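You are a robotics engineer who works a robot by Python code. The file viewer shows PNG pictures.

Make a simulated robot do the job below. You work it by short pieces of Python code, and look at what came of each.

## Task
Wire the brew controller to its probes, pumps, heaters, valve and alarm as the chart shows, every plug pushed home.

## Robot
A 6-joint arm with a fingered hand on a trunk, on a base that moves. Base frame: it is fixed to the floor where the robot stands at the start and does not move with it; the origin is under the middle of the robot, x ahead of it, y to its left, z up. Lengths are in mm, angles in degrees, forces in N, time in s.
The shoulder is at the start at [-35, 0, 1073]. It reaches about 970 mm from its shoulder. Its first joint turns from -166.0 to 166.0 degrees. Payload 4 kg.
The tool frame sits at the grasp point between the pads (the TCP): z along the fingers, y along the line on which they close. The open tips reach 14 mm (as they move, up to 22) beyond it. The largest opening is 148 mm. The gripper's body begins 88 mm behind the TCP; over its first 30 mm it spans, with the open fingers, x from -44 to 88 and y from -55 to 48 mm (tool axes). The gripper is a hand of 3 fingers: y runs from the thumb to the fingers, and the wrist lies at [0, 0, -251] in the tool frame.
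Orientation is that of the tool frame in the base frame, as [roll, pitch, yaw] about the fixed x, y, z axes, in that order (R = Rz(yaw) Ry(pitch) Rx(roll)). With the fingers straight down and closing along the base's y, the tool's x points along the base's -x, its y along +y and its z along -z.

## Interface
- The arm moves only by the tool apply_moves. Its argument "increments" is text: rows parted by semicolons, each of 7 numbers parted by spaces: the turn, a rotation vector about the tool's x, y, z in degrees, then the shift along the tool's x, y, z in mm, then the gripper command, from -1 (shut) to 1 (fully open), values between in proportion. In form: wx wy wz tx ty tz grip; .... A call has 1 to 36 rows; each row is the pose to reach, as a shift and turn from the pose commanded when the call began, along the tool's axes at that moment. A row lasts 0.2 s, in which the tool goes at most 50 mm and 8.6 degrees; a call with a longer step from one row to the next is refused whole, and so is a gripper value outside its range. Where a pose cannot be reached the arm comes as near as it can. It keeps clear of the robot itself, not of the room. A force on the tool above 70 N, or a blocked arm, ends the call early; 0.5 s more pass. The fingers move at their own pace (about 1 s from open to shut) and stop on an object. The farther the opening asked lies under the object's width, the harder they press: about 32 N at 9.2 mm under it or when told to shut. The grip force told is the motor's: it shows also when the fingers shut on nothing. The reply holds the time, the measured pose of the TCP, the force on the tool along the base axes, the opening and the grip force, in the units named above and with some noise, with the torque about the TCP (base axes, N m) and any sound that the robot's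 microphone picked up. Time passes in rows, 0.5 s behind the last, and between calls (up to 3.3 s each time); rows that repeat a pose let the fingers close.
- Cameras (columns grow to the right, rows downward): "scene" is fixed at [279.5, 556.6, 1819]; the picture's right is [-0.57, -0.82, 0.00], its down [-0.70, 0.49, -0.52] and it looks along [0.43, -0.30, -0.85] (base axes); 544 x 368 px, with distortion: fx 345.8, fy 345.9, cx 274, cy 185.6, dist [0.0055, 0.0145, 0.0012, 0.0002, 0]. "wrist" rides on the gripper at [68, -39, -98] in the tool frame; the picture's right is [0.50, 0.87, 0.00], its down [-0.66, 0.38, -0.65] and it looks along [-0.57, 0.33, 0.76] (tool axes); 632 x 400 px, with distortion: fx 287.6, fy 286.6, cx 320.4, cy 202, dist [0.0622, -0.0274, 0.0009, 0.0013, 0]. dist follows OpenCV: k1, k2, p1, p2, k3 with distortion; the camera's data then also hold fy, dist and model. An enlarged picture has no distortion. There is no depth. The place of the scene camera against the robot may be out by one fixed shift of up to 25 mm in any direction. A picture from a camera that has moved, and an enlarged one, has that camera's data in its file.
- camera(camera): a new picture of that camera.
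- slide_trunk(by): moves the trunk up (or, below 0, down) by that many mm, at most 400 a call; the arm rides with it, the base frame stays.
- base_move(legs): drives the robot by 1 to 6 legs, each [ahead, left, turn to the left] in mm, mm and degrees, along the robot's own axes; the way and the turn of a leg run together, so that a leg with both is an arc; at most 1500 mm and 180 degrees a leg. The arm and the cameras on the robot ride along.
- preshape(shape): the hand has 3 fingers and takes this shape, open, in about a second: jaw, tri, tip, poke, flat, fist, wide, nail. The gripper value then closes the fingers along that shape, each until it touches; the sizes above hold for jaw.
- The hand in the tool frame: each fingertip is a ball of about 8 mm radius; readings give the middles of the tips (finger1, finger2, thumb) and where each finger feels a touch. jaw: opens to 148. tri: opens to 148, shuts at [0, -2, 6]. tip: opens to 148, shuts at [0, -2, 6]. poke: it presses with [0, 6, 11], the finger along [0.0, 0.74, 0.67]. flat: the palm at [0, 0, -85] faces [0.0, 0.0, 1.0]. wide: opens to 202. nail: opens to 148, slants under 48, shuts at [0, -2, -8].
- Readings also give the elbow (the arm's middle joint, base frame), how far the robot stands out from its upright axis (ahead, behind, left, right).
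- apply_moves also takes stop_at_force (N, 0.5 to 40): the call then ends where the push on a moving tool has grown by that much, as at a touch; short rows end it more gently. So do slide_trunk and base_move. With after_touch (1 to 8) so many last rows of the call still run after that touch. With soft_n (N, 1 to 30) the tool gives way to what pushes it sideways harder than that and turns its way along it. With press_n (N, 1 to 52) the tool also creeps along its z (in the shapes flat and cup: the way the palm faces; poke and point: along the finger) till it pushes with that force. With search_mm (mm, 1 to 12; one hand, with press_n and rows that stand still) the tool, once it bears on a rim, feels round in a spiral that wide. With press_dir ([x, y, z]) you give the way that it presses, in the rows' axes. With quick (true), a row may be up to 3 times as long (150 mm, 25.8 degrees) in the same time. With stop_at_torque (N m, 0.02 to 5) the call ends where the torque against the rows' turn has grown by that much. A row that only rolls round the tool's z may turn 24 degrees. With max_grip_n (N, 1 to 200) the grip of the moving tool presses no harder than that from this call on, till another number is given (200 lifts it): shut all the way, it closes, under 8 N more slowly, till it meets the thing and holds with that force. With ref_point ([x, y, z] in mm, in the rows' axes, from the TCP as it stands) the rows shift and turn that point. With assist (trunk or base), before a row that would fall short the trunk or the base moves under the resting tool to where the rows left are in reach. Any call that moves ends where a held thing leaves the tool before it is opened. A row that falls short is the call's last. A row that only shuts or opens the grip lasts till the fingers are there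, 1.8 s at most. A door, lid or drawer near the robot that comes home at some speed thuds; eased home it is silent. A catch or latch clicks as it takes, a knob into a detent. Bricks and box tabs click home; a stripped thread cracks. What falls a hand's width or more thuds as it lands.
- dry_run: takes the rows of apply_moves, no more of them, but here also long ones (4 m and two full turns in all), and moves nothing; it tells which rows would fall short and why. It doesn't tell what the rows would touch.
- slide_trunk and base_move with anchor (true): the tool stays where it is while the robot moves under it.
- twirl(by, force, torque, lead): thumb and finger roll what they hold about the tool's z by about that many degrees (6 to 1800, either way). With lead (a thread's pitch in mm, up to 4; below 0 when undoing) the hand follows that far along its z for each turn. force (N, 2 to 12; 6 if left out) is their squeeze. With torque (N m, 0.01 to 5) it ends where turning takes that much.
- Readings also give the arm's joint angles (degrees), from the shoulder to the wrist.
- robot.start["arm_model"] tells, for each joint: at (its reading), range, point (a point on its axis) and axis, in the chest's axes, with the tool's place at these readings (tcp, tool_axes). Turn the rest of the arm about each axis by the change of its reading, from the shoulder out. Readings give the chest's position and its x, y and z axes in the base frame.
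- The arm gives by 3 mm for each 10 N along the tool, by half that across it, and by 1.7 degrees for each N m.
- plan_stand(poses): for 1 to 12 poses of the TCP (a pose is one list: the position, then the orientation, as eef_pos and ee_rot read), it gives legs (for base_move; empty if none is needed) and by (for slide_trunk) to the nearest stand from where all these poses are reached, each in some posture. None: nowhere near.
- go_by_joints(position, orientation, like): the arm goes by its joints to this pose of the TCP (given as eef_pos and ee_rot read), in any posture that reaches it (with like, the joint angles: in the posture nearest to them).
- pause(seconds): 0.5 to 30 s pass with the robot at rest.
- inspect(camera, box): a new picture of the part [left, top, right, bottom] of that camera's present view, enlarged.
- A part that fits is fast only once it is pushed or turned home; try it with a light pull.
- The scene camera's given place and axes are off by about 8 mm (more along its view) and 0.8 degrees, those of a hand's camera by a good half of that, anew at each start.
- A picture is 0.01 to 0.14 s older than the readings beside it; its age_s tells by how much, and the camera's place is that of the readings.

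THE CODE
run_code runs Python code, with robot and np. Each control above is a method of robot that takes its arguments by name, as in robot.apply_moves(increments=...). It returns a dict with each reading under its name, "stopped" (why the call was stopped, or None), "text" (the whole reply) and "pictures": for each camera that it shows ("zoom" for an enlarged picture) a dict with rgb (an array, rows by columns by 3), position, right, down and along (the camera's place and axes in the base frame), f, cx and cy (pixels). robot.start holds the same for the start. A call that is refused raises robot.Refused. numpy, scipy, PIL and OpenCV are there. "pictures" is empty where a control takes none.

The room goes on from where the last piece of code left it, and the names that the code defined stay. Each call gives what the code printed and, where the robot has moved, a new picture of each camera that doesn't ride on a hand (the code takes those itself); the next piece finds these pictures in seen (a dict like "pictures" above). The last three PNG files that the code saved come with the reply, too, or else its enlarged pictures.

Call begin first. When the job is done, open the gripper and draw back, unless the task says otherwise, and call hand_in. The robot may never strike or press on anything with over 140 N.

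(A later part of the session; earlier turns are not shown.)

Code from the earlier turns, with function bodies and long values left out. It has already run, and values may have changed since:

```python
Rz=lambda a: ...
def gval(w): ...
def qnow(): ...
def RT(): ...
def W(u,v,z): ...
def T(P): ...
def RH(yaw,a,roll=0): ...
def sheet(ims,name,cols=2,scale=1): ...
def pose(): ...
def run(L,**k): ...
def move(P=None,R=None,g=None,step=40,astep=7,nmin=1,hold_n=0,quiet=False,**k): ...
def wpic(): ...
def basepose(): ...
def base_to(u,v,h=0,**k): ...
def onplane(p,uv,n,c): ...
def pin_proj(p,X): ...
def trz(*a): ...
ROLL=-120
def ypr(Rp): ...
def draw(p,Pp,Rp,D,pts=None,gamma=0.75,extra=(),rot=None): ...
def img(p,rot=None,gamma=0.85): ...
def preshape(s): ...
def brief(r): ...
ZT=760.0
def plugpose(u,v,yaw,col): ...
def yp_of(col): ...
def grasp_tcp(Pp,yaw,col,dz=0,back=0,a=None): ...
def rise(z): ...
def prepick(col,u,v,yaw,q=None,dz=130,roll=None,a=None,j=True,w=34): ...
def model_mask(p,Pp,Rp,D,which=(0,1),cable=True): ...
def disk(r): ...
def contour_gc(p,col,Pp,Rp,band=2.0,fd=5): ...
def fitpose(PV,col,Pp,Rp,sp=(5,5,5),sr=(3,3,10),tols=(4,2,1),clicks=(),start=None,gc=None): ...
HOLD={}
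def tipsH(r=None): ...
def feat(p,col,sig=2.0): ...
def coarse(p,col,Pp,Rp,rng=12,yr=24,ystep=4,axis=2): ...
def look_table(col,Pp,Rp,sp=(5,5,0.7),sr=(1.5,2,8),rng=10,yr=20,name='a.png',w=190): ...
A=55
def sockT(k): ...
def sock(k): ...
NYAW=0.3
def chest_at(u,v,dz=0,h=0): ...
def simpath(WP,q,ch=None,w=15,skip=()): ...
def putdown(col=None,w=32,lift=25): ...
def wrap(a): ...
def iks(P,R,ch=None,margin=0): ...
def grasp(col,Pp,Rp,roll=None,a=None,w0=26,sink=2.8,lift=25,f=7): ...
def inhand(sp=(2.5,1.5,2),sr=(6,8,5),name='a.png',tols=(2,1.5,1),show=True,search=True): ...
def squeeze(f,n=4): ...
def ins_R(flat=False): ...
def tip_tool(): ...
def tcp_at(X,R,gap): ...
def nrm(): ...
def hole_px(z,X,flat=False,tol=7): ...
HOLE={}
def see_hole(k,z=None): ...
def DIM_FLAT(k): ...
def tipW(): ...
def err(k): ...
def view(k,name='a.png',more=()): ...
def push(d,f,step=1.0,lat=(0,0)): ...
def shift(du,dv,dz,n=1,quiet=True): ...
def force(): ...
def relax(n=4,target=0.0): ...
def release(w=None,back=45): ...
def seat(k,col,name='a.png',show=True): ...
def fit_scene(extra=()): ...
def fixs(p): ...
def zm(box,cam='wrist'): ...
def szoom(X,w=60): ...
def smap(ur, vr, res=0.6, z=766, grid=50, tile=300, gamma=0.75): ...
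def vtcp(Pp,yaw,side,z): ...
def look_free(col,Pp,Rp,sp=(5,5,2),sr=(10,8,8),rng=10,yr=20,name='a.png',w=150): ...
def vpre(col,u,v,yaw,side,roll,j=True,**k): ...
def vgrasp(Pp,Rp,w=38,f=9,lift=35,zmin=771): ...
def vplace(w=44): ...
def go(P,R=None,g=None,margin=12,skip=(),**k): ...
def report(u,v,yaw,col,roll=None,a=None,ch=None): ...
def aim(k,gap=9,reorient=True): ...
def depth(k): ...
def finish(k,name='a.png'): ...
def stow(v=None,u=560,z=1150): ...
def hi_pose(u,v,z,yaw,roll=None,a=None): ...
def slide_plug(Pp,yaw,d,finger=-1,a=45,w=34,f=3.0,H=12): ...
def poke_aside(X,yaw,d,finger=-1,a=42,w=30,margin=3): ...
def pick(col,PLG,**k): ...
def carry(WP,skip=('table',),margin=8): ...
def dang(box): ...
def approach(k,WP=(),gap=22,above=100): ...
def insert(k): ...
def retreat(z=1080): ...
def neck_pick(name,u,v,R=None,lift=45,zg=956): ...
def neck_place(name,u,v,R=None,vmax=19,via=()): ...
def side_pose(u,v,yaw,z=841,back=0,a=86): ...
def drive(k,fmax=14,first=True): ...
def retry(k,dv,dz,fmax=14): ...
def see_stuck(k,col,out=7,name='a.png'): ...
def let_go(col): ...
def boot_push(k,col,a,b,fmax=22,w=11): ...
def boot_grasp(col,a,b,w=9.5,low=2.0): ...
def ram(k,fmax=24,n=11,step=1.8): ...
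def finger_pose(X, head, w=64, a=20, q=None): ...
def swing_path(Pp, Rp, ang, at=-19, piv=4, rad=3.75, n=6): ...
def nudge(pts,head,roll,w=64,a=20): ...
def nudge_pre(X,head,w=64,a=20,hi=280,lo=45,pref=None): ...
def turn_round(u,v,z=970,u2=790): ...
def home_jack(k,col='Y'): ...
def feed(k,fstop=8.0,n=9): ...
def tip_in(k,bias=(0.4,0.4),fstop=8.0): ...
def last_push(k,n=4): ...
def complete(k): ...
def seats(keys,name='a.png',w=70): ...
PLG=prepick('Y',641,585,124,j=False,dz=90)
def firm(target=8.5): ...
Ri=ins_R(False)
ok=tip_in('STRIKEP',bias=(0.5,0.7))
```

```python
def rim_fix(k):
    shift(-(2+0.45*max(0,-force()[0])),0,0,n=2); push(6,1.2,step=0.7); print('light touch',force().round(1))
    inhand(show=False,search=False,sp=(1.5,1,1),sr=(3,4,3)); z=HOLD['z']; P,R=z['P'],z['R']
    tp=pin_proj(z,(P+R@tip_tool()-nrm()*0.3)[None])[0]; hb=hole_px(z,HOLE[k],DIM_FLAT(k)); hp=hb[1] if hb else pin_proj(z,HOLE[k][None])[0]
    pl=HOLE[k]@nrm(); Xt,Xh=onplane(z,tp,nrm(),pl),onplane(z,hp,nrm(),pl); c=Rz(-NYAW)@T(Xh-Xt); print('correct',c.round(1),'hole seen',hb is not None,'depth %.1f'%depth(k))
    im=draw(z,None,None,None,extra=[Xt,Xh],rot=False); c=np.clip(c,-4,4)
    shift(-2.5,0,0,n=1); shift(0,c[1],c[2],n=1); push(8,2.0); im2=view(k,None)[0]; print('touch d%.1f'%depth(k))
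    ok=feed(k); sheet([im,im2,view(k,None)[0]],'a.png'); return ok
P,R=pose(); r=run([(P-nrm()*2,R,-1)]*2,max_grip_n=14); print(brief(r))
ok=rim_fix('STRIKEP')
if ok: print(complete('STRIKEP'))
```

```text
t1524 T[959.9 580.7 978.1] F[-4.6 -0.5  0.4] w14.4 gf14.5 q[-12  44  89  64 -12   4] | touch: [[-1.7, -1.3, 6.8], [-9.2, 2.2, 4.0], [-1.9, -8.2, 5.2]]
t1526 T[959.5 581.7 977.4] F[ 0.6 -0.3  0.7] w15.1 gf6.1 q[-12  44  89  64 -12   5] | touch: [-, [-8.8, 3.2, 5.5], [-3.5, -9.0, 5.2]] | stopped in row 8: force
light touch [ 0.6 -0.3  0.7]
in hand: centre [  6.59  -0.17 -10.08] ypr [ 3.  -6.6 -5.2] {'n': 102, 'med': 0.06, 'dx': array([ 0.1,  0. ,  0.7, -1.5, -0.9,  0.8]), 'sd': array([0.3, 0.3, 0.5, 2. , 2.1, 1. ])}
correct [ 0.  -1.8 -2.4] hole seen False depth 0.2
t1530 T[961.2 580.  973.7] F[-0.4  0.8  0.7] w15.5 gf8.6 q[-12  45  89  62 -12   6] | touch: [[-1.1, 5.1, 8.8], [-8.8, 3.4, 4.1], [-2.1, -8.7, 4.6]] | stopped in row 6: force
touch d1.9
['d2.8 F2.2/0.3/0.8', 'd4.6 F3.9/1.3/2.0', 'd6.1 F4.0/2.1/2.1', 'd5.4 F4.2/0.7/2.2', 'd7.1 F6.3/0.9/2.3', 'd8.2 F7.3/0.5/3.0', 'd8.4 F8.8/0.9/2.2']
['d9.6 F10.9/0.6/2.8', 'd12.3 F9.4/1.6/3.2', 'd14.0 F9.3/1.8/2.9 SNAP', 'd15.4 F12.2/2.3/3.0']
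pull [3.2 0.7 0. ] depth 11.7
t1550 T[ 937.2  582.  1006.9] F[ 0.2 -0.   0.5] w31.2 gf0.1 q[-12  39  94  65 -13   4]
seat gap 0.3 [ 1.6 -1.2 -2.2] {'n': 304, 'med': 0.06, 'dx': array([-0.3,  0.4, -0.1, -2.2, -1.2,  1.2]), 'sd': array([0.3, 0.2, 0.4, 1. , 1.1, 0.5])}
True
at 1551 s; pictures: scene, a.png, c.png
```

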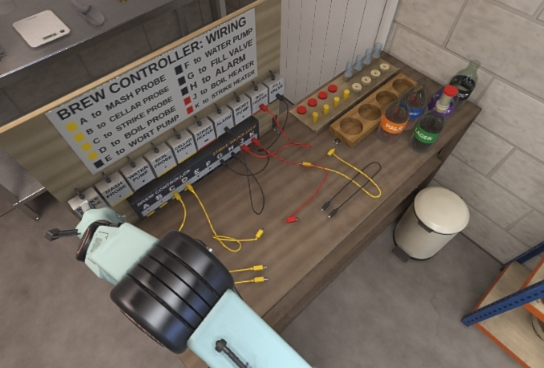

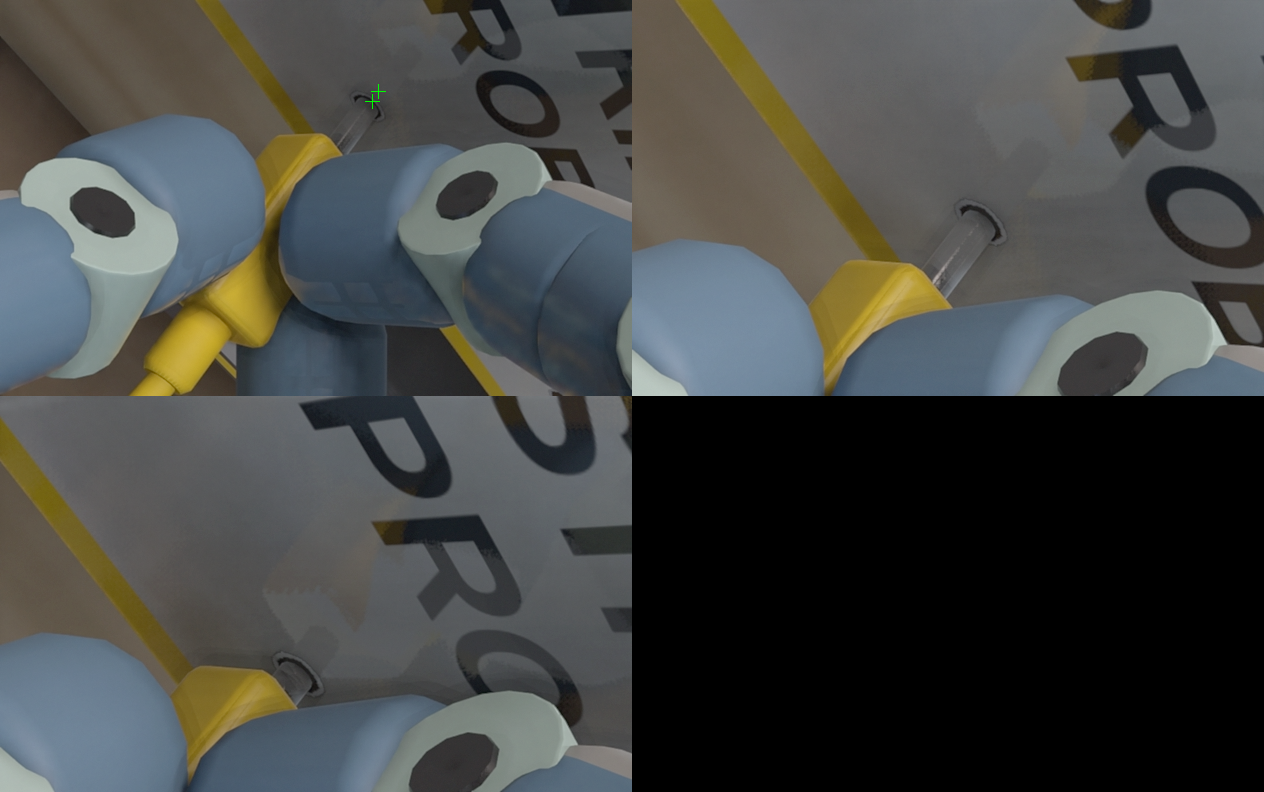

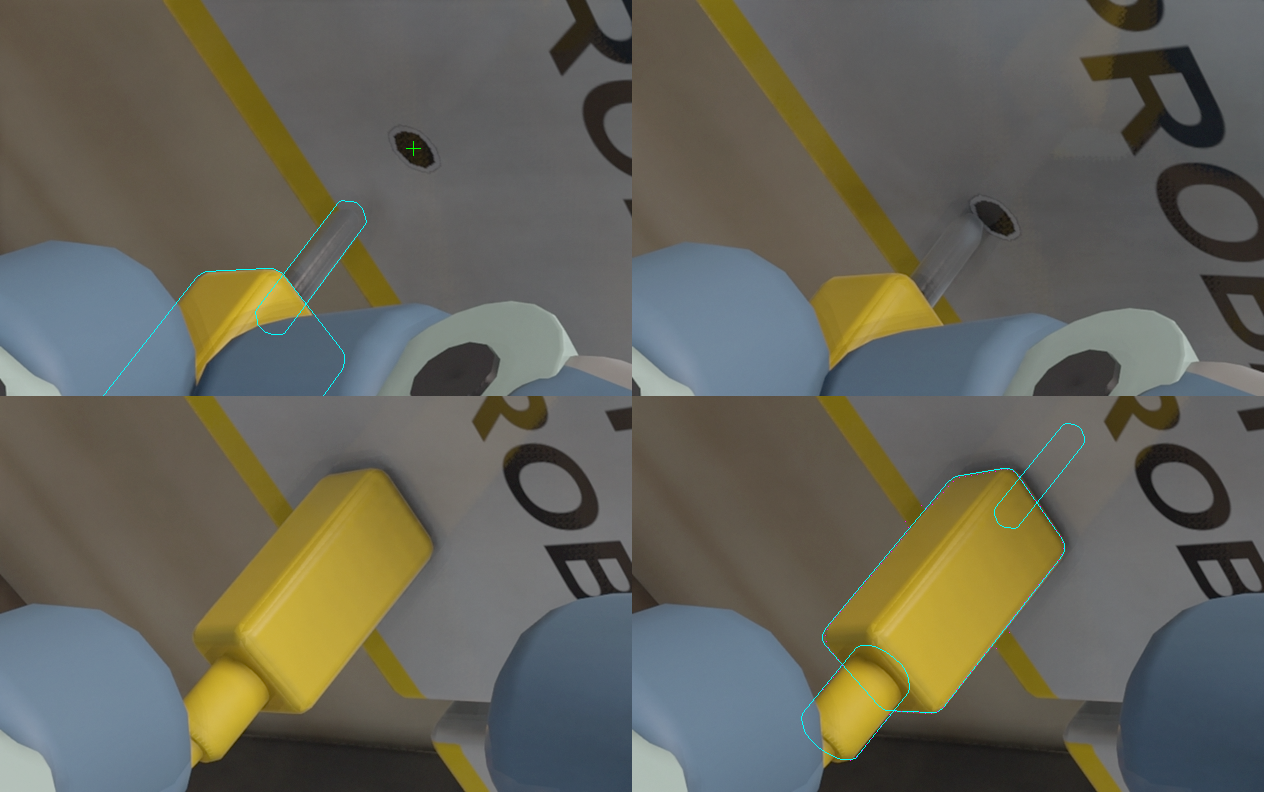

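```python
def comply(d):
    f=force()
    if np.hypot(f[1],f[2])>1.8 and d>2.5: shift(0,*np.clip(f[1:]*0.3,-1,1),n=0)
def feed(k,fstop=8.0,n=10):
    log=[]
    for i in range(n):
        r=shift(1.5,0,0,n=2); f=force(); d=depth(k); log.append('d%.1f F%.1f/%.1f/%.1f%s'%(d,-f[0],f[1],f[2],' SNAP' if 'heard' in r['text'] else ''))
        if -f[0]>3.5 and d<0.4+0.25*(-f[0]): print(log,'RIM'); return False
        if -f[0]>fstop: break
        comply(d)
    print(log); return True
def last_push(k,n=4):
    log=[]; sn=False; after=0
    for i in range(n+2):
        comply(9); after+=sn; r=shift(1.7,0,0,n=2); f=force(); h='heard' in r['text']; sn|=h; log.append('d%.1f F%.1f/%.1f/%.1f%s'%(depth(k),-f[0],f[1],f[2],' SNAP' if h else ''))
        if r['stopped'] or -f[0]>14 or (sn and (-f[0]>11.5 or after>=2)) or (not sn and i>=n-1 and (-f[0]>10 or i>=n)): break
    print(log); return sn
def back_off(yaw=0):
    P,R=pose(); t=T(P)
    if t[2]<940: go(P+W(-40,0,60),R,margin=5,quiet=True)
    else: go(P+W(-40,0,40),R,margin=5,quiet=True)
    go(W(780,t[1]*0.7+0.3*basepose()[1],1090),RH(yaw,58,ROLL),quiet=True)
back_off(); stow()
smap((540,1010),(0,660),0.55).save('a.png'); img(szoom(W(850,450,850),170),False).save('b.png')
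```

```text
goj [50. 19. 89.  4. 69.  9.] (173.3, 'panel') t1555 T[ 559.4   87.3 1150.5] F[ 0.4  0.5 -0.3] w30.3 gf0.1 q[50 19 90  4 68  8]
at 1555 s; pictures: scene, a.png, b.png
```

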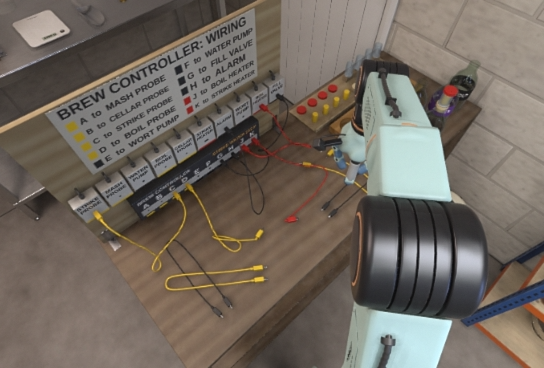

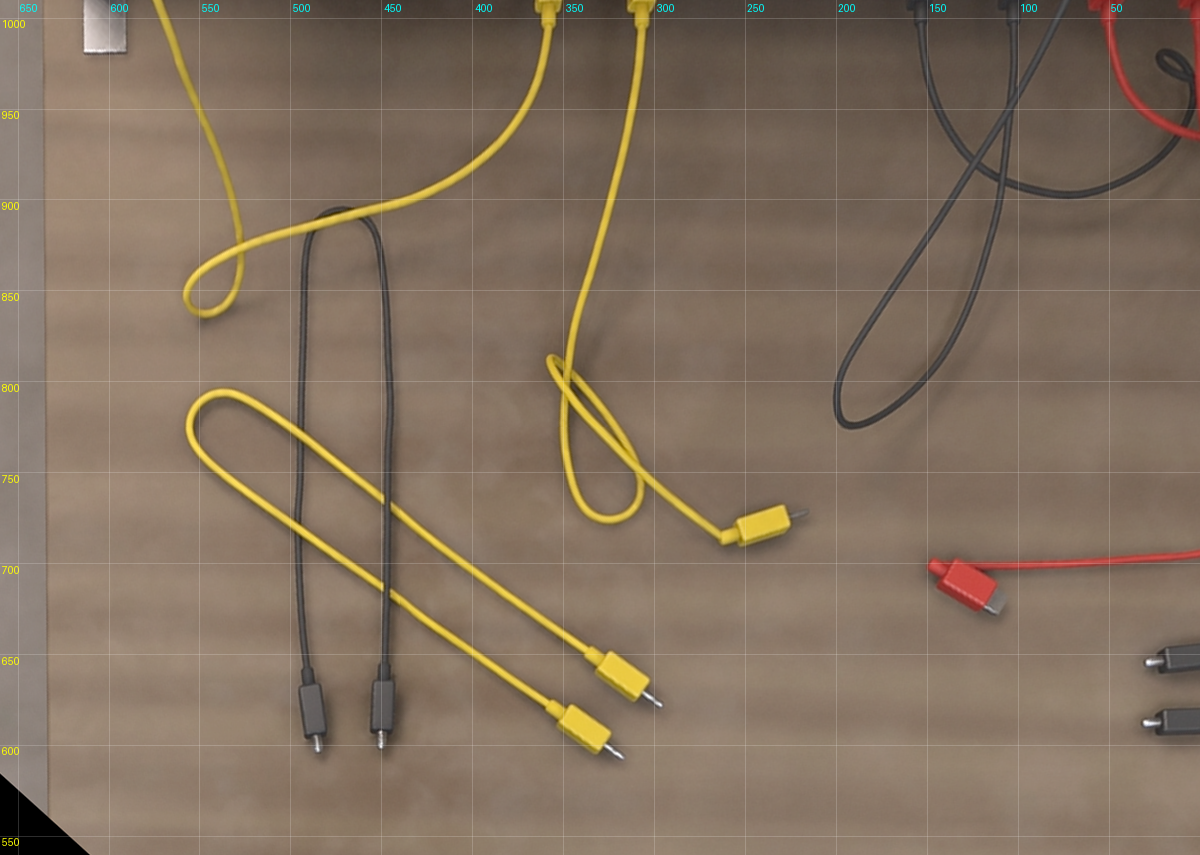

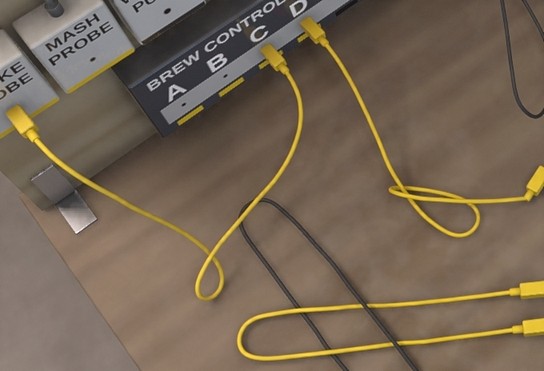

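```python
base_to(228,400)
report(720,240,-75,'Y')
hi_pose(690,260,1020,-65)
PLG=prepick('Y',720,240,-75,j=False,dz=90)
```

```text
base [227.7 404.7   0.4] None t1557 T[ 555.2   22.7 1149.6] F[ 0.3 -0.1 -0.5] w30.3 gf0.0 q[50 19 90  4 68  8]
150 [ -7.  42. 114.  95. -55.  37.] {}
150 [  -7.   42.  114.  -85.   55. -143.] {}
0 [ -5.  64. 102.  86. -54.  50.] {}
0 [  -5.   64.  102.  -94.   54. -130.] {}
goj [ -6.  25. 127.  89. -51.  31.] (156.0, 'panel') t1560 T[ 689.6  260.5 1020.5] F[ 0.5  0.9 -0.4] w30.3 gf0.0 q[ -6  25 127  88 -51  32]
t1563 T[715.  254.1 799.6] F[-0.8  0.4 -0.3] w33.0 gf0.1 q[ -6  61 105  88 -55  49]
plug [719.77 241.91 766.75] [-71.8  -0.6  -0.3] {'n': 191, 'med': 0.06, 'dx': array([-0.9,  0.7,  1. , -0.3, -0.6,  1.2]), 'sd': array([0.3, 0.3, 0.5, 1.1, 1.2, 0.6])} 0.59
at 1564 s; pictures: scene, a.png
```

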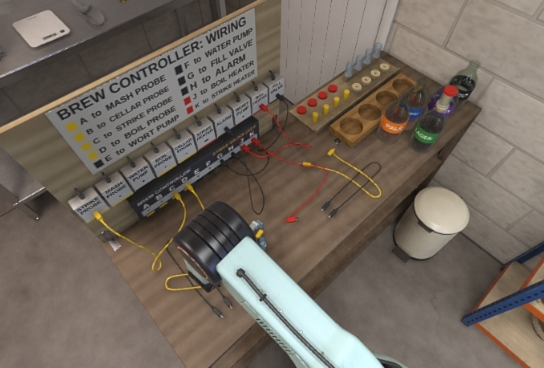

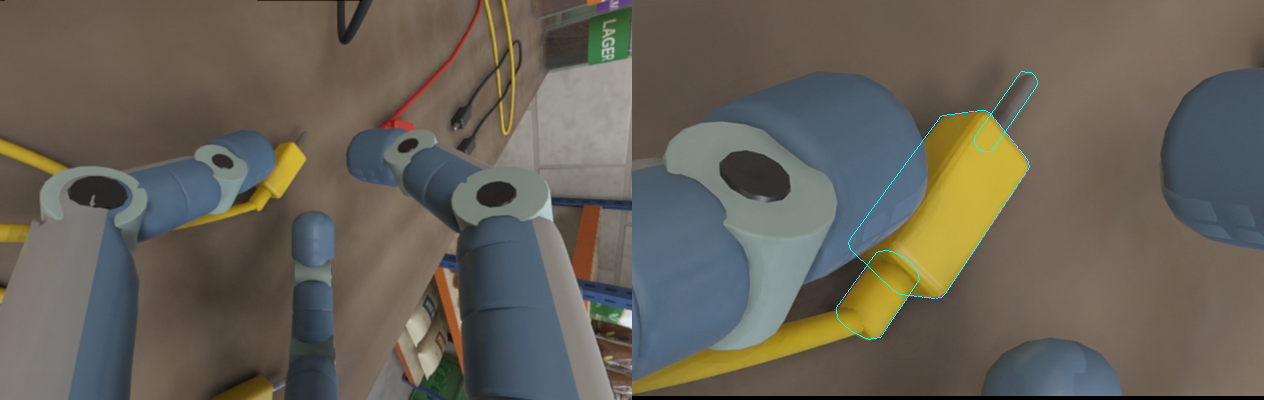

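```python
pick('Y',PLG)
carry([(W(730,280,910),RH(-55,A,ROLL)),(W(790,340,1020),RH(-5,A,ROLL))])
im=inhand(show=False); Ri=ins_R(False); print(iks(tcp_at(sock('BOILP'),Ri,-14),Ri))
approach('BOILP',above=15)
```

```text
t1567 T[718.  247.9 781.6] F[-0.2 -0.1  1.9] w25.1 gf0.0 q[ -5  64 105  82 -54  51] | touch: [-, [-25.9, 10.3, 11.1], [-4.8, -22.2, 15.3]] | stopped in row 7: force
touch 2.4 above expected
t1568 T[718.3 247.5 779.1] F[-0.1  0.2  0.7] w19.9 gf3.2 q[ -5  64 104  82 -54  52] | touch: [-, [-9.3, 2.0, 4.4], [-4.1, -10.0, 5.8]]
t1570 T[719.1 249.  803.9] F[ 0.6 -0.7 -0.1] w18.7 gf3.4 q[ -5  60 107  83 -54  50] | touch: [-, [-9.2, 2.1, 5.0], [-2.9, -9.4, 5.0]]
[[ 10.17   0.04   7.37]
 [  0.72 -13.21  -7.69]
 [  0.23  13.37  -8.03]]
in hand: centre [  7.09   0.46 -11.61] ypr [ 2.1  2.9 -2.4] {'n': 119, 'med': 0.05, 'dx': array([ 0.9,  0.3, -1. , -2.2,  3.5,  2.1]), 'sd': array([0.5, 0.5, 0.7, 2.3, 2.3, 1.3])}
10 4.6 | 12 5.4 | 14 6.3 | 15.5 6.9 | 17 11.5 | t1575 T[719.1 249.  804. ] F[-0.1  0.1 -0.2] w11.8 gf11.5 q[ -5  60 107  83 -54  50] | touch: [[-1.7, 2.5, 8.2], [-6.3, 4.9, 5.5], [-1.9, -7.0, 5.6]]
in hand: centre [  8.1   -0.58 -11.17] ypr [ 4.6 10.  -6. ] {'n': 98, 'med': 0.05, 'dx': array([ 0.9, -1.1,  0.4, -3.9,  7. ,  3. ]), 'sd': array([0.6, 0.5, 0.8, 2.3, 1.7, 1.1])}
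{'q': [[-6, 42, 123, 68, -51, 48], [7, 24, 130, -4, -34, 62]], 'worst': (182.0, 'panel'), 'm5': 34, 'dq': 11, 'err': 0.0}
t1579 T[ 787.8  340.  1021.6] F[-0.5  0.1  0.1] w11.7 gf11.5 q[  7  23 130  -4 -34  63] | touch: [[-2.4, 2.5, 7.5], [-5.4, 4.9, 5.3], [-1.7, -7.9, 5.0]]
in hand: centre [  8.41  -0.95 -12.12] ypr [ 5.3 11.  -7.9] {'n': 94, 'med': 0.06, 'dx': array([ 0.4, -0.3, -0.9, -2. ,  0.9,  0.8]), 'sd': array([0.7, 0.6, 0.9, 2.5, 1.8, 1.1])}
[array([  2.97,  47.69,  97.3 ,   2.45, -35.81,  60.03])]
{'q': [[3, 42, 108, 2, -41, 61], [3, 45, 105, 2, -41, 61]], 'worst': (40.5, 'panel'), 'm5': 36, 'dq': 5, 'err': 0.0}
t1583 T[934.  359.5 974.2] F[-0.6 -0.  -0.9] w11.4 gf11.8 q[  3  45 105   1 -41  61] | touch: [[-2.7, 0.6, 6.4], [-5.8, 3.8, 4.7], [-2.7, -8.2, 4.4]]
in hand: centre [  9.11  -1.63 -13.71] ypr [ 5.6 11.3 -7. ] {'n': 96, 'med': 0.05, 'dx': array([ 0.9, -0.5, -1.5,  0.8,  0.3,  0.4]), 'sd': array([0.7, 0.5, 0.9, 2.7, 1.9, 1.1])}
hole BOILP [ 0.   -0.66 -0.66] area 12.2
at 1585 s; pictures: scene, a.png, b.png
```

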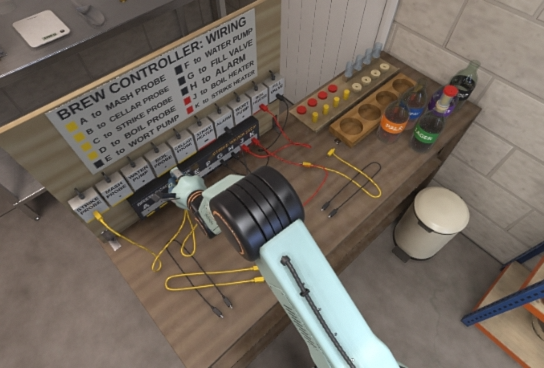

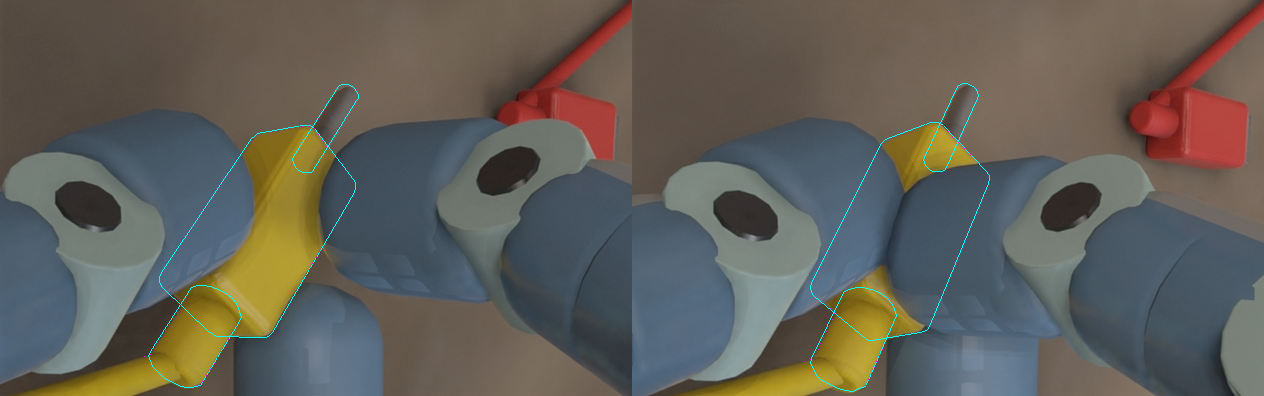

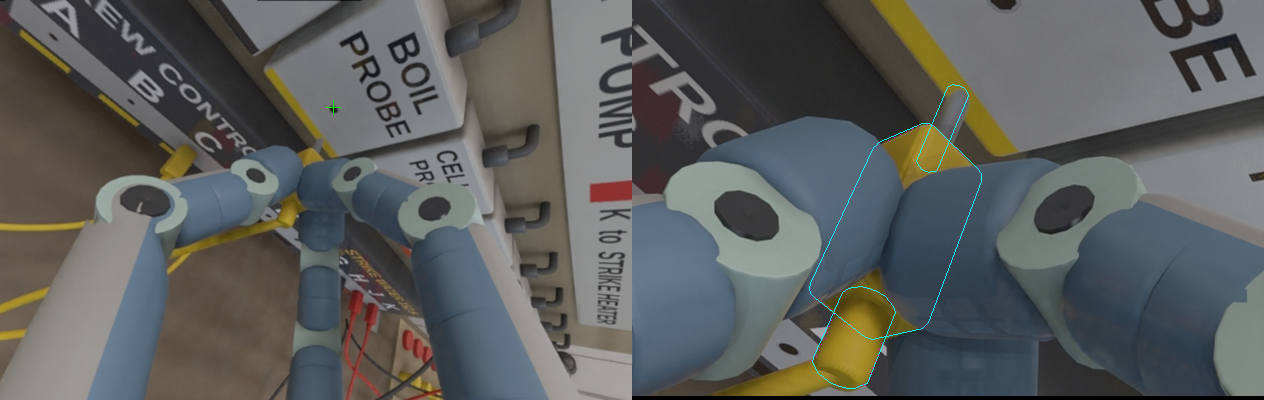

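```python
P,R=pose(); r=run([(P,R,-1)]*3,max_grip_n=13); print(brief(r)); inhand(show=False)
ok=tip_in('BOILP',bias=(0.3,0.4),fstop=5.5)
```

```text
t1586 T[934.3 359.6 974.3] F[-0.  -0.  -0.2] w10.8 gf9.3 q[  3  45 105   1 -41  61] | touch: [[-3.3, -0.4, 4.7], [-7.0, 3.5, 5.2], [-1.7, -7.6, 5.0]]
in hand: centre [  9.52  -1.59 -14.05] ypr [ 6.4  8.6 -7.3] {'n': 99, 'med': 0.06, 'dx': array([ 0.5,  0. , -0.3, -0.4, -2.8,  0.4]), 'sd': array([0.6, 0.5, 0.8, 2.5, 2.1, 1.1])}
in hand: centre [  9.64  -1.52 -13.54] ypr [  7.    6.4 -10. ] {'n': 104, 'med': 0.13, 'dx': array([ 0. , -0. ,  0.5, -2.8, -2.2,  0.3]), 'sd': array([0.4, 0.3, 0.5, 2.2, 1.4, 0.7])}
hole BOILP [-0.    0.13 -0.56] area 10.7
aim err [ 9.29  0.18 -1.51]
t1592 T[957.9 361.9 977.3] F[-0.6 -0.1 -0.1] w10.8 gf9.1 q[  2  46  99   5 -33  59] | touch: [[-2.2, 0.9, 5.8], [-6.9, 3.4, 4.6], [-2.4, -8.1, 4.0]] | stopped in row 13: force
touch d3.3
['d2.8 F2.5/0.6/0.4', 'd5.2 F3.5/0.7/1.2', 'd5.7 F2.6/-0.2/1.1', 'd7.4 F2.8/0.3/0.8', 'd7.8 F5.6/0.2/1.2']
at 1597 s; pictures: scene, a.png
```

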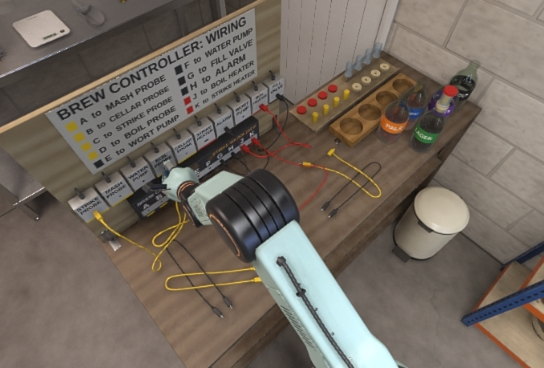

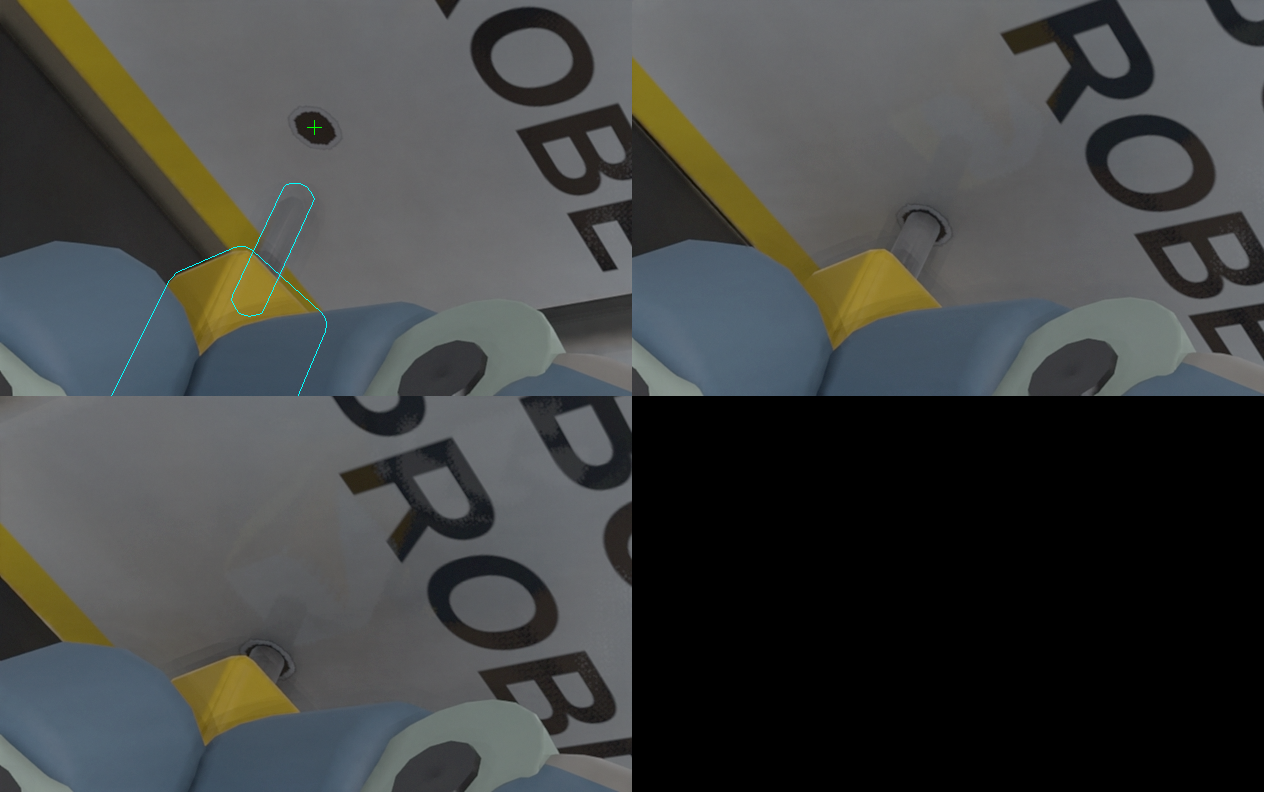

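```python
if last_push('BOILP',5): finish('BOILP','c.png')
else: print(home_jack('BOILP','Y'))
```

```text
['d9.6 F7.7/-0.4/1.1', 'd10.3 F9.1/-0.3/1.8', 'd11.6 F11.2/-0.2/2.4', 'd12.7 F11.1/-0.5/1.3', 'd15.3 F10.7/-0.5/0.7 SNAP', 'd15.7 F12.1/-0.2/0.4']
pull [ 2.3 -0.  -0.8] depth 13.6
t1613 T[ 934.5  361.  1005.8] F[0.3 0.5 0.5] w30.3 gf0.1 q[  3  40 105   4 -34  59]
seat gap 0.2 [ 1.2 -0.6 -9.3] {'n': 204, 'med': 0.1, 'dx': array([-0.2, -0.5,  0.2, -9.3, -0.7,  0.8]), 'sd': array([0.5, 0.3, 0.5, 1. , 1.1, 0.6])}
at 1614 s; pictures: scene, c.png
```

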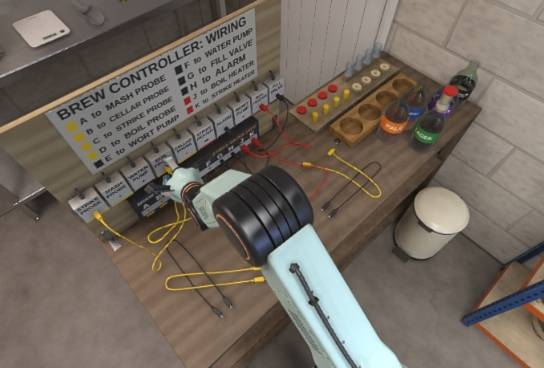

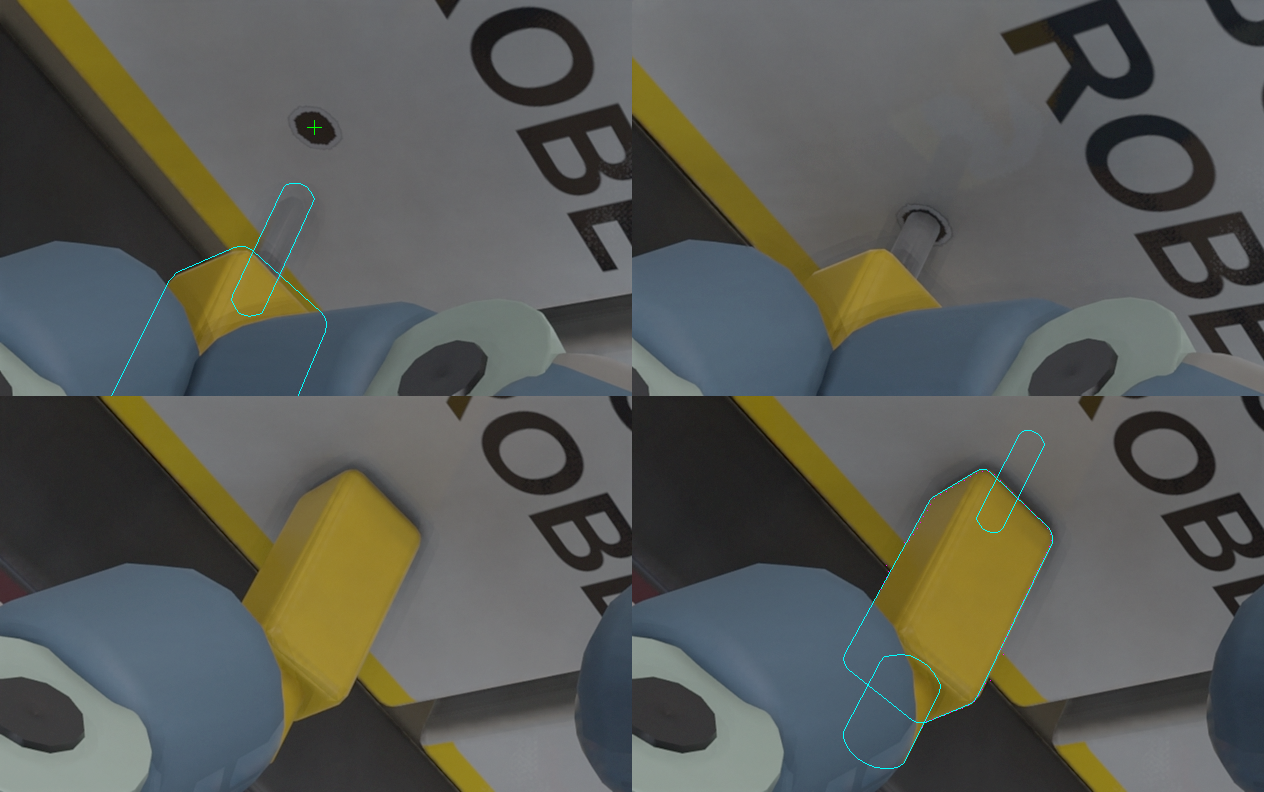

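```python
back_off(); stow()
smap((540,1010),(0,660),0.55).save('a.png'); img(szoom(W(870,400,850),150),False).save('b.png')
```

```text
goj [50. 19. 89.  4. 68.  9.] (194.6, 'panel') t1618 T[ 559.4   23.8 1148.9] F[0. 0. 0.] w30.4 gf0.0 q[50 19 90  4 68  9]
at 1618 s; pictures: scene, a.png, b.png
```

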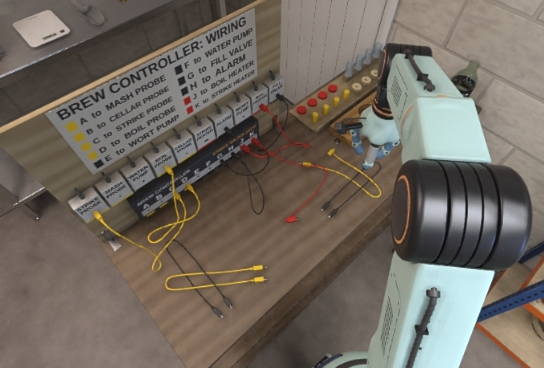

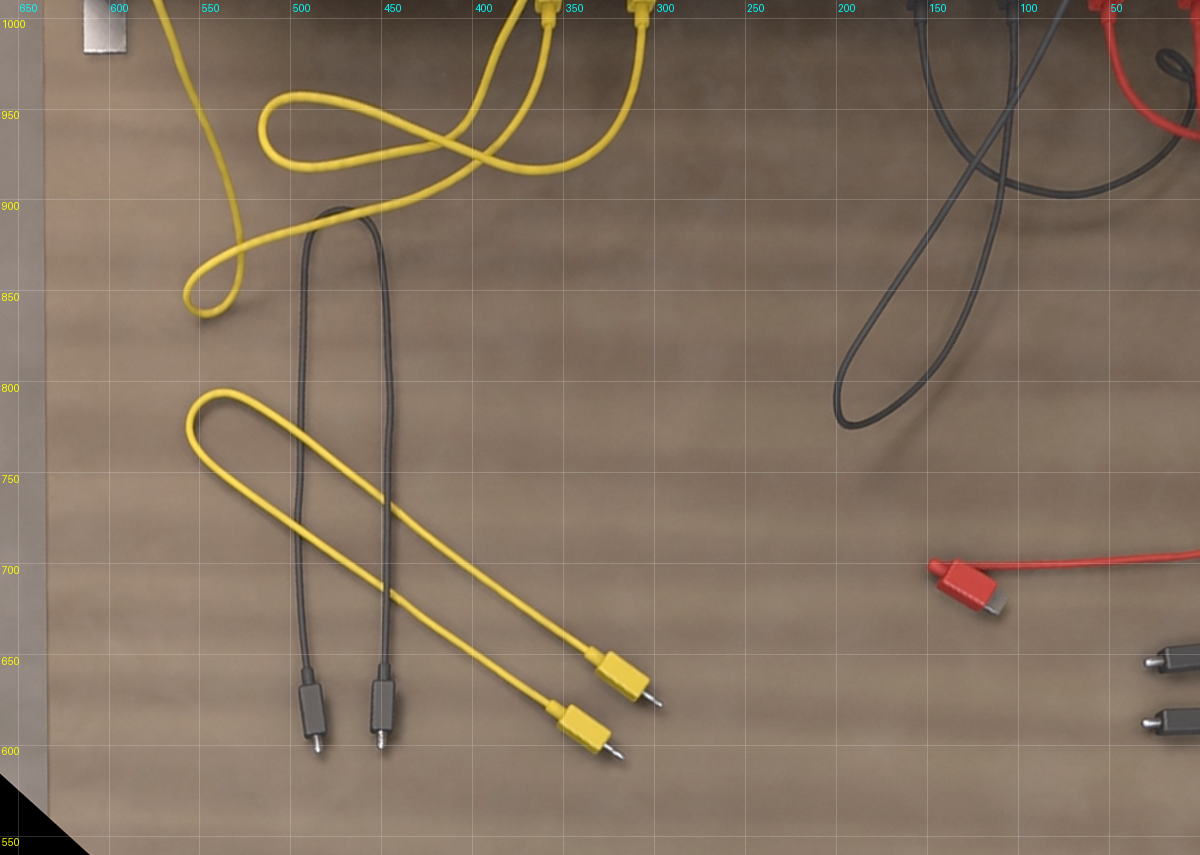

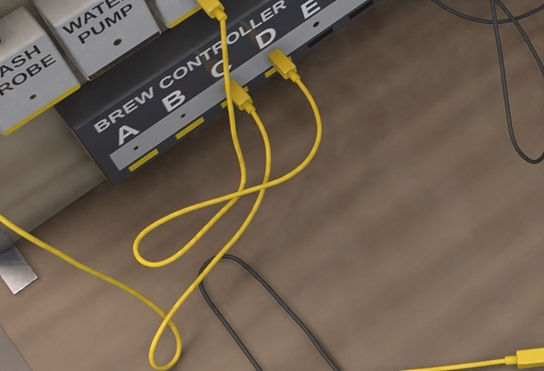

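```python
report(638,318,-125,'Y')
hi_pose(620,320,1000,-110)
PLG=prepick('Y',638,318,-125,j=False,dz=90)
WP=[(W(590,240,830),RH(-122,A,ROLL)),(W(555,150,870),RH(-115,A,ROLL)),(W(550,50,940),RH(-105,A,ROLL)),(W(640,130,1080),RH(-70,A,ROLL)),(W(740,300,1100),RH(-25,A,ROLL)),(W(830,420,1020),RH(0,A,ROLL))]
print(simpath(WP,qnow(),skip=('table',)))
```

```text
150 [-10.  52.  89. 144. -82.  37.] {}
150 [ -10.   52.   89.  -36.   82. -143.] {}
0 [ -9.  70.  80. 142. -74.  42.] {}
0 [  -9.   70.   80.  -38.   74. -138.] {}
goj [-13.  36. 107. 134. -76.  34.] (98.7, 'panel') t1622 T[ 619.9  319.4 1000. ] F[ 0.8 -0.3 -0.2] w30.4 gf0.2 q[-13  36 108 134 -76  34]
t1624 T[646.7 331.4 800.1] F[0.7 0.4 0.4] w34.4 gf0.1 q[ -9  68  80 142 -76  41]
plug [636.8  318.77 766.95] [-126.2   -0.4   -0.4] {'n': 205, 'med': 0.13, 'dx': array([-1. ,  0.8,  1.2, -0.4, -0.4,  0.8]), 'sd': array([0.3, 0.3, 0.5, 1.1, 1.1, 0.6])} 0.56
{'q': [[-1, 58, 101, 131, -65, 45], [9, 50, 114, 113, -58, 47], [22, 39, 120, 95, -53, 40], [13, 14, 131, 82, -43, 23], [3, 9, 135, 42, -27, 35], [-2, 27, 123, 4, -30, 58]], 'worst': (142.0, 'panel'), 'm5': 27, 'dq': 7, 'err': 0.0}
at 1625 s; pictures: scene, a.png
```

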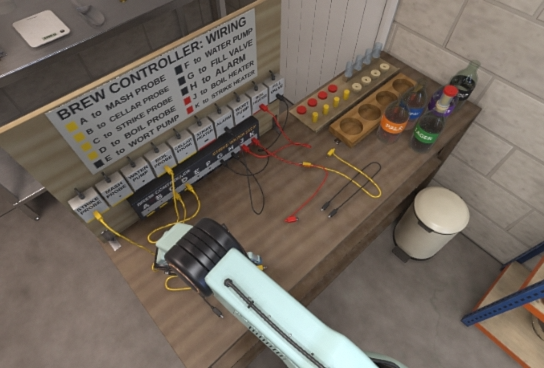

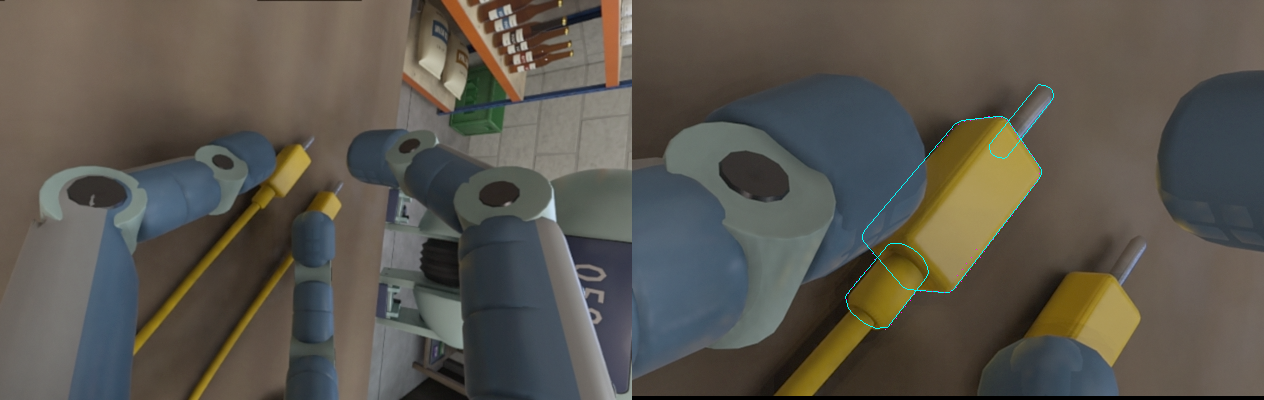

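```python
pick('Y',PLG,w0=24.5)
carry(WP[:3])
smap((500,1010),(0,660),0.7).save('b.png'); img(wpic(),False).save('c.png')
```

```text
t1628 T[640.8 323.5 787.7] F[-0.3 -0.3  2. ] w25.4 gf0.1 q[ -9  69  81 142 -74  42] | touch: [-, [-28.9, 18.6, 3.8], -] | stopped in row 4: force
touch 8.5 above expected
TOUCH TOO HIGH
Traceback (most recent call last):
  File "code214", line 1, in <module>
    pick('Y',PLG,w0=24.5)
    ~~~~^^^^^^^^^^^^^^^^^
  File "code97", line 3, in pick
    if not grasp(col,*PLG,**k): raise Exception('grasp failed')
                                ^^^^^^^^^^^^^^^^^^^^^^^^^^^^^^^
Exception: grasp failed
at 1628 s; pictures: scene
```

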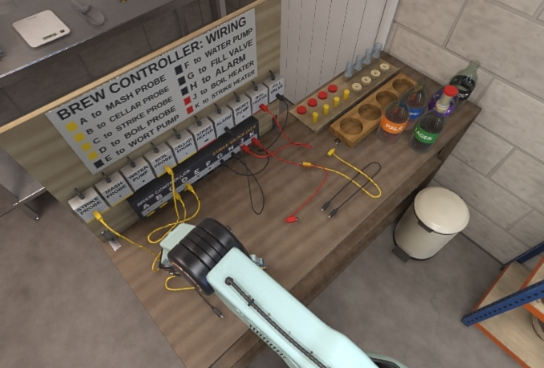

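```python
def part(Pp,Rp,side,gap,d=16,roll=-60,at=-3):
    # fingertip goes down beside the plug (side=+1 left, -1 right) and pushes it away by d
    yaw=float(ypr(Rp)[0]); F=RT()@Rz(yaw); C=Pp.copy(); C[2]=ZT+9
    pts=np.array([C+F@[at,side*gap/2,0],C+F@[at,side*(14.5-d/2),0],C+F@[at,side*(14.5-d),0]])
    P,R=pose(); move(P+[0,0,30],R,step=10,quiet=True); R2=RH(yaw,20,roll); off=RH(yaw,20)@np.array([0,39.5,6.])
    go(pts[0]-off+[0,0,50],R2,g=gval(64),skip=('table',),quiet=True)
    ok=nudge(pts,yaw,roll); P,R=pose(); go(P+[0,0,25],R,g=gval(34),quiet=True); return Pp-F@[0,side*d,0],Rp
Pp,Rp=part(*PLG,-1,36)
u,v,_=T(Pp); PLG=prepick('Y',u,v,float(ypr(Rp)[0])+3,j=False,dz=60)
```

```text
t1635 T[603.9 304.2 788. ] F[ 0.3 -0.5  1. ] w63.7 gf0.1 q[  4  49 113 144 -29  96] | touch: [-, [-34.2, 20.1, 14.9], -] | stopped in row 13: force
touch dz -0.1
t1643 T[658.8 322.9 799.2] F[-0.2  0.2  0.9] w34.4 gf0.1 q[ -9  69  79 140 -76  40]
plug [650.47 308.2  766.95] [-120.3   -1.    -0.3] {'n': 186, 'med': 0.08, 'dx': array([-0.6,  0.7,  1.2, -0.3, -1. ,  0.9]), 'sd': array([0.3, 0.3, 0.5, 1.1, 1.1, 0.7])} 0.6
at 1644 s; pictures: scene, a.png
```

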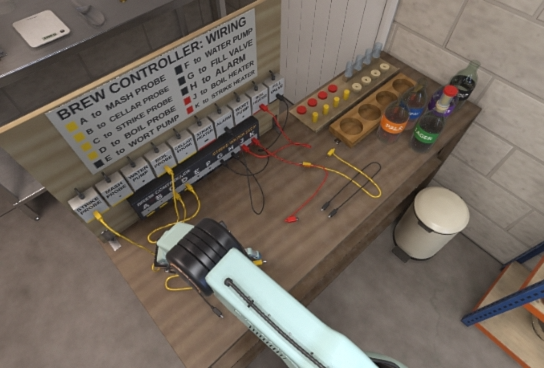

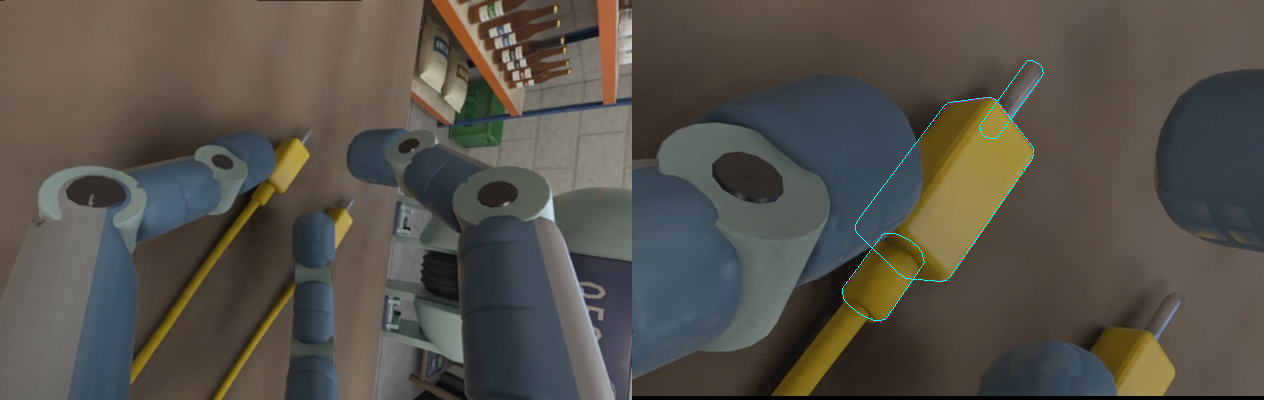

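```python
pick('Y',PLG)
WP[0]=(W(605,235,830),RH(-120,A,ROLL))
carry(WP[:3])
smap((500,1010),(0,660),0.7).save('b.png'); img(wpic(),False).save('c.png')
```

```text
t1646 T[653.7 314.1 780.7] F[-0.1 -0.5  0.1] w27.6 gf0.1 q[ -9  70  80 138 -73  41] | touch: [-, -, [-4.7, -23.7, 14.4]] | stopped in row 6: force
touch 1.5 above expected
t1648 T[652.5 314.2 780.1] F[0.3 0.  0.1] w18.9 gf6.2 q[ -9  70  80 138 -73  41] | touch: [-, [-9.3, 1.5, 3.6], [-3.0, -8.5, 3.8]]
t1650 T[654.1 314.  802.3] F[0.5 0.4 0. ] w18.0 gf7.3 q[ -9  67  83 138 -73  40] | touch: [-, [-9.6, 2.0, 3.9], [-1.5, -9.0, 4.0]]
[[  3.83   0.16   4.25]
 [ -0.09 -12.41  -6.41]
 [ -0.11  13.68  -9.57]]
in hand: centre [  6.75  -0.09 -11.7 ] ypr [ 1.3 -0.8 -4.7] {'n': 114, 'med': 0.05, 'dx': array([ 0.6, -0.4, -1.9, -4.4,  0.1,  1.3]), 'sd': array([0.4, 0.4, 0.6, 2.2, 2.2, 1.2])}
10 10.2 | t1651 T[654.1 314.  802.3] F[-0.2  0.  -0.4] w16.4 gf10.2 q[ -9  67  83 138 -73  40] | touch: [-, [-7.8, 2.9, 4.5], [-1.9, -8.9, 4.5]]
in hand: centre [  7.34  -0.15 -11.79] ypr [ 3.3 -0.8 -4.5] {'n': 121, 'med': 0.05, 'dx': array([ 0.6, -0.1, -0.1,  0.3, -0.2,  2. ]), 'sd': array([0.4, 0.4, 0.7, 2.2, 2.1, 1.1])}
{'q': [[-1, 59, 99, 129, -65, 44], [9, 50, 114, 113, -58, 47], [22, 39, 120, 95, -53, 40]], 'worst': (176.5, 'panel'), 'm5': 53, 'dq': 4, 'err': 0.0}
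t1656 T[551.5  50.2 940.2] F[-0.1 -0.5 -1.6] w15.9 gf9.9 q[ 22  39 120  95 -53  40] | touch: [-, [-9.2, 1.3, 4.0], [-2.1, -9.3, 5.7]]
at 1662 s; pictures: scene, a.png, b.png, c.png
```

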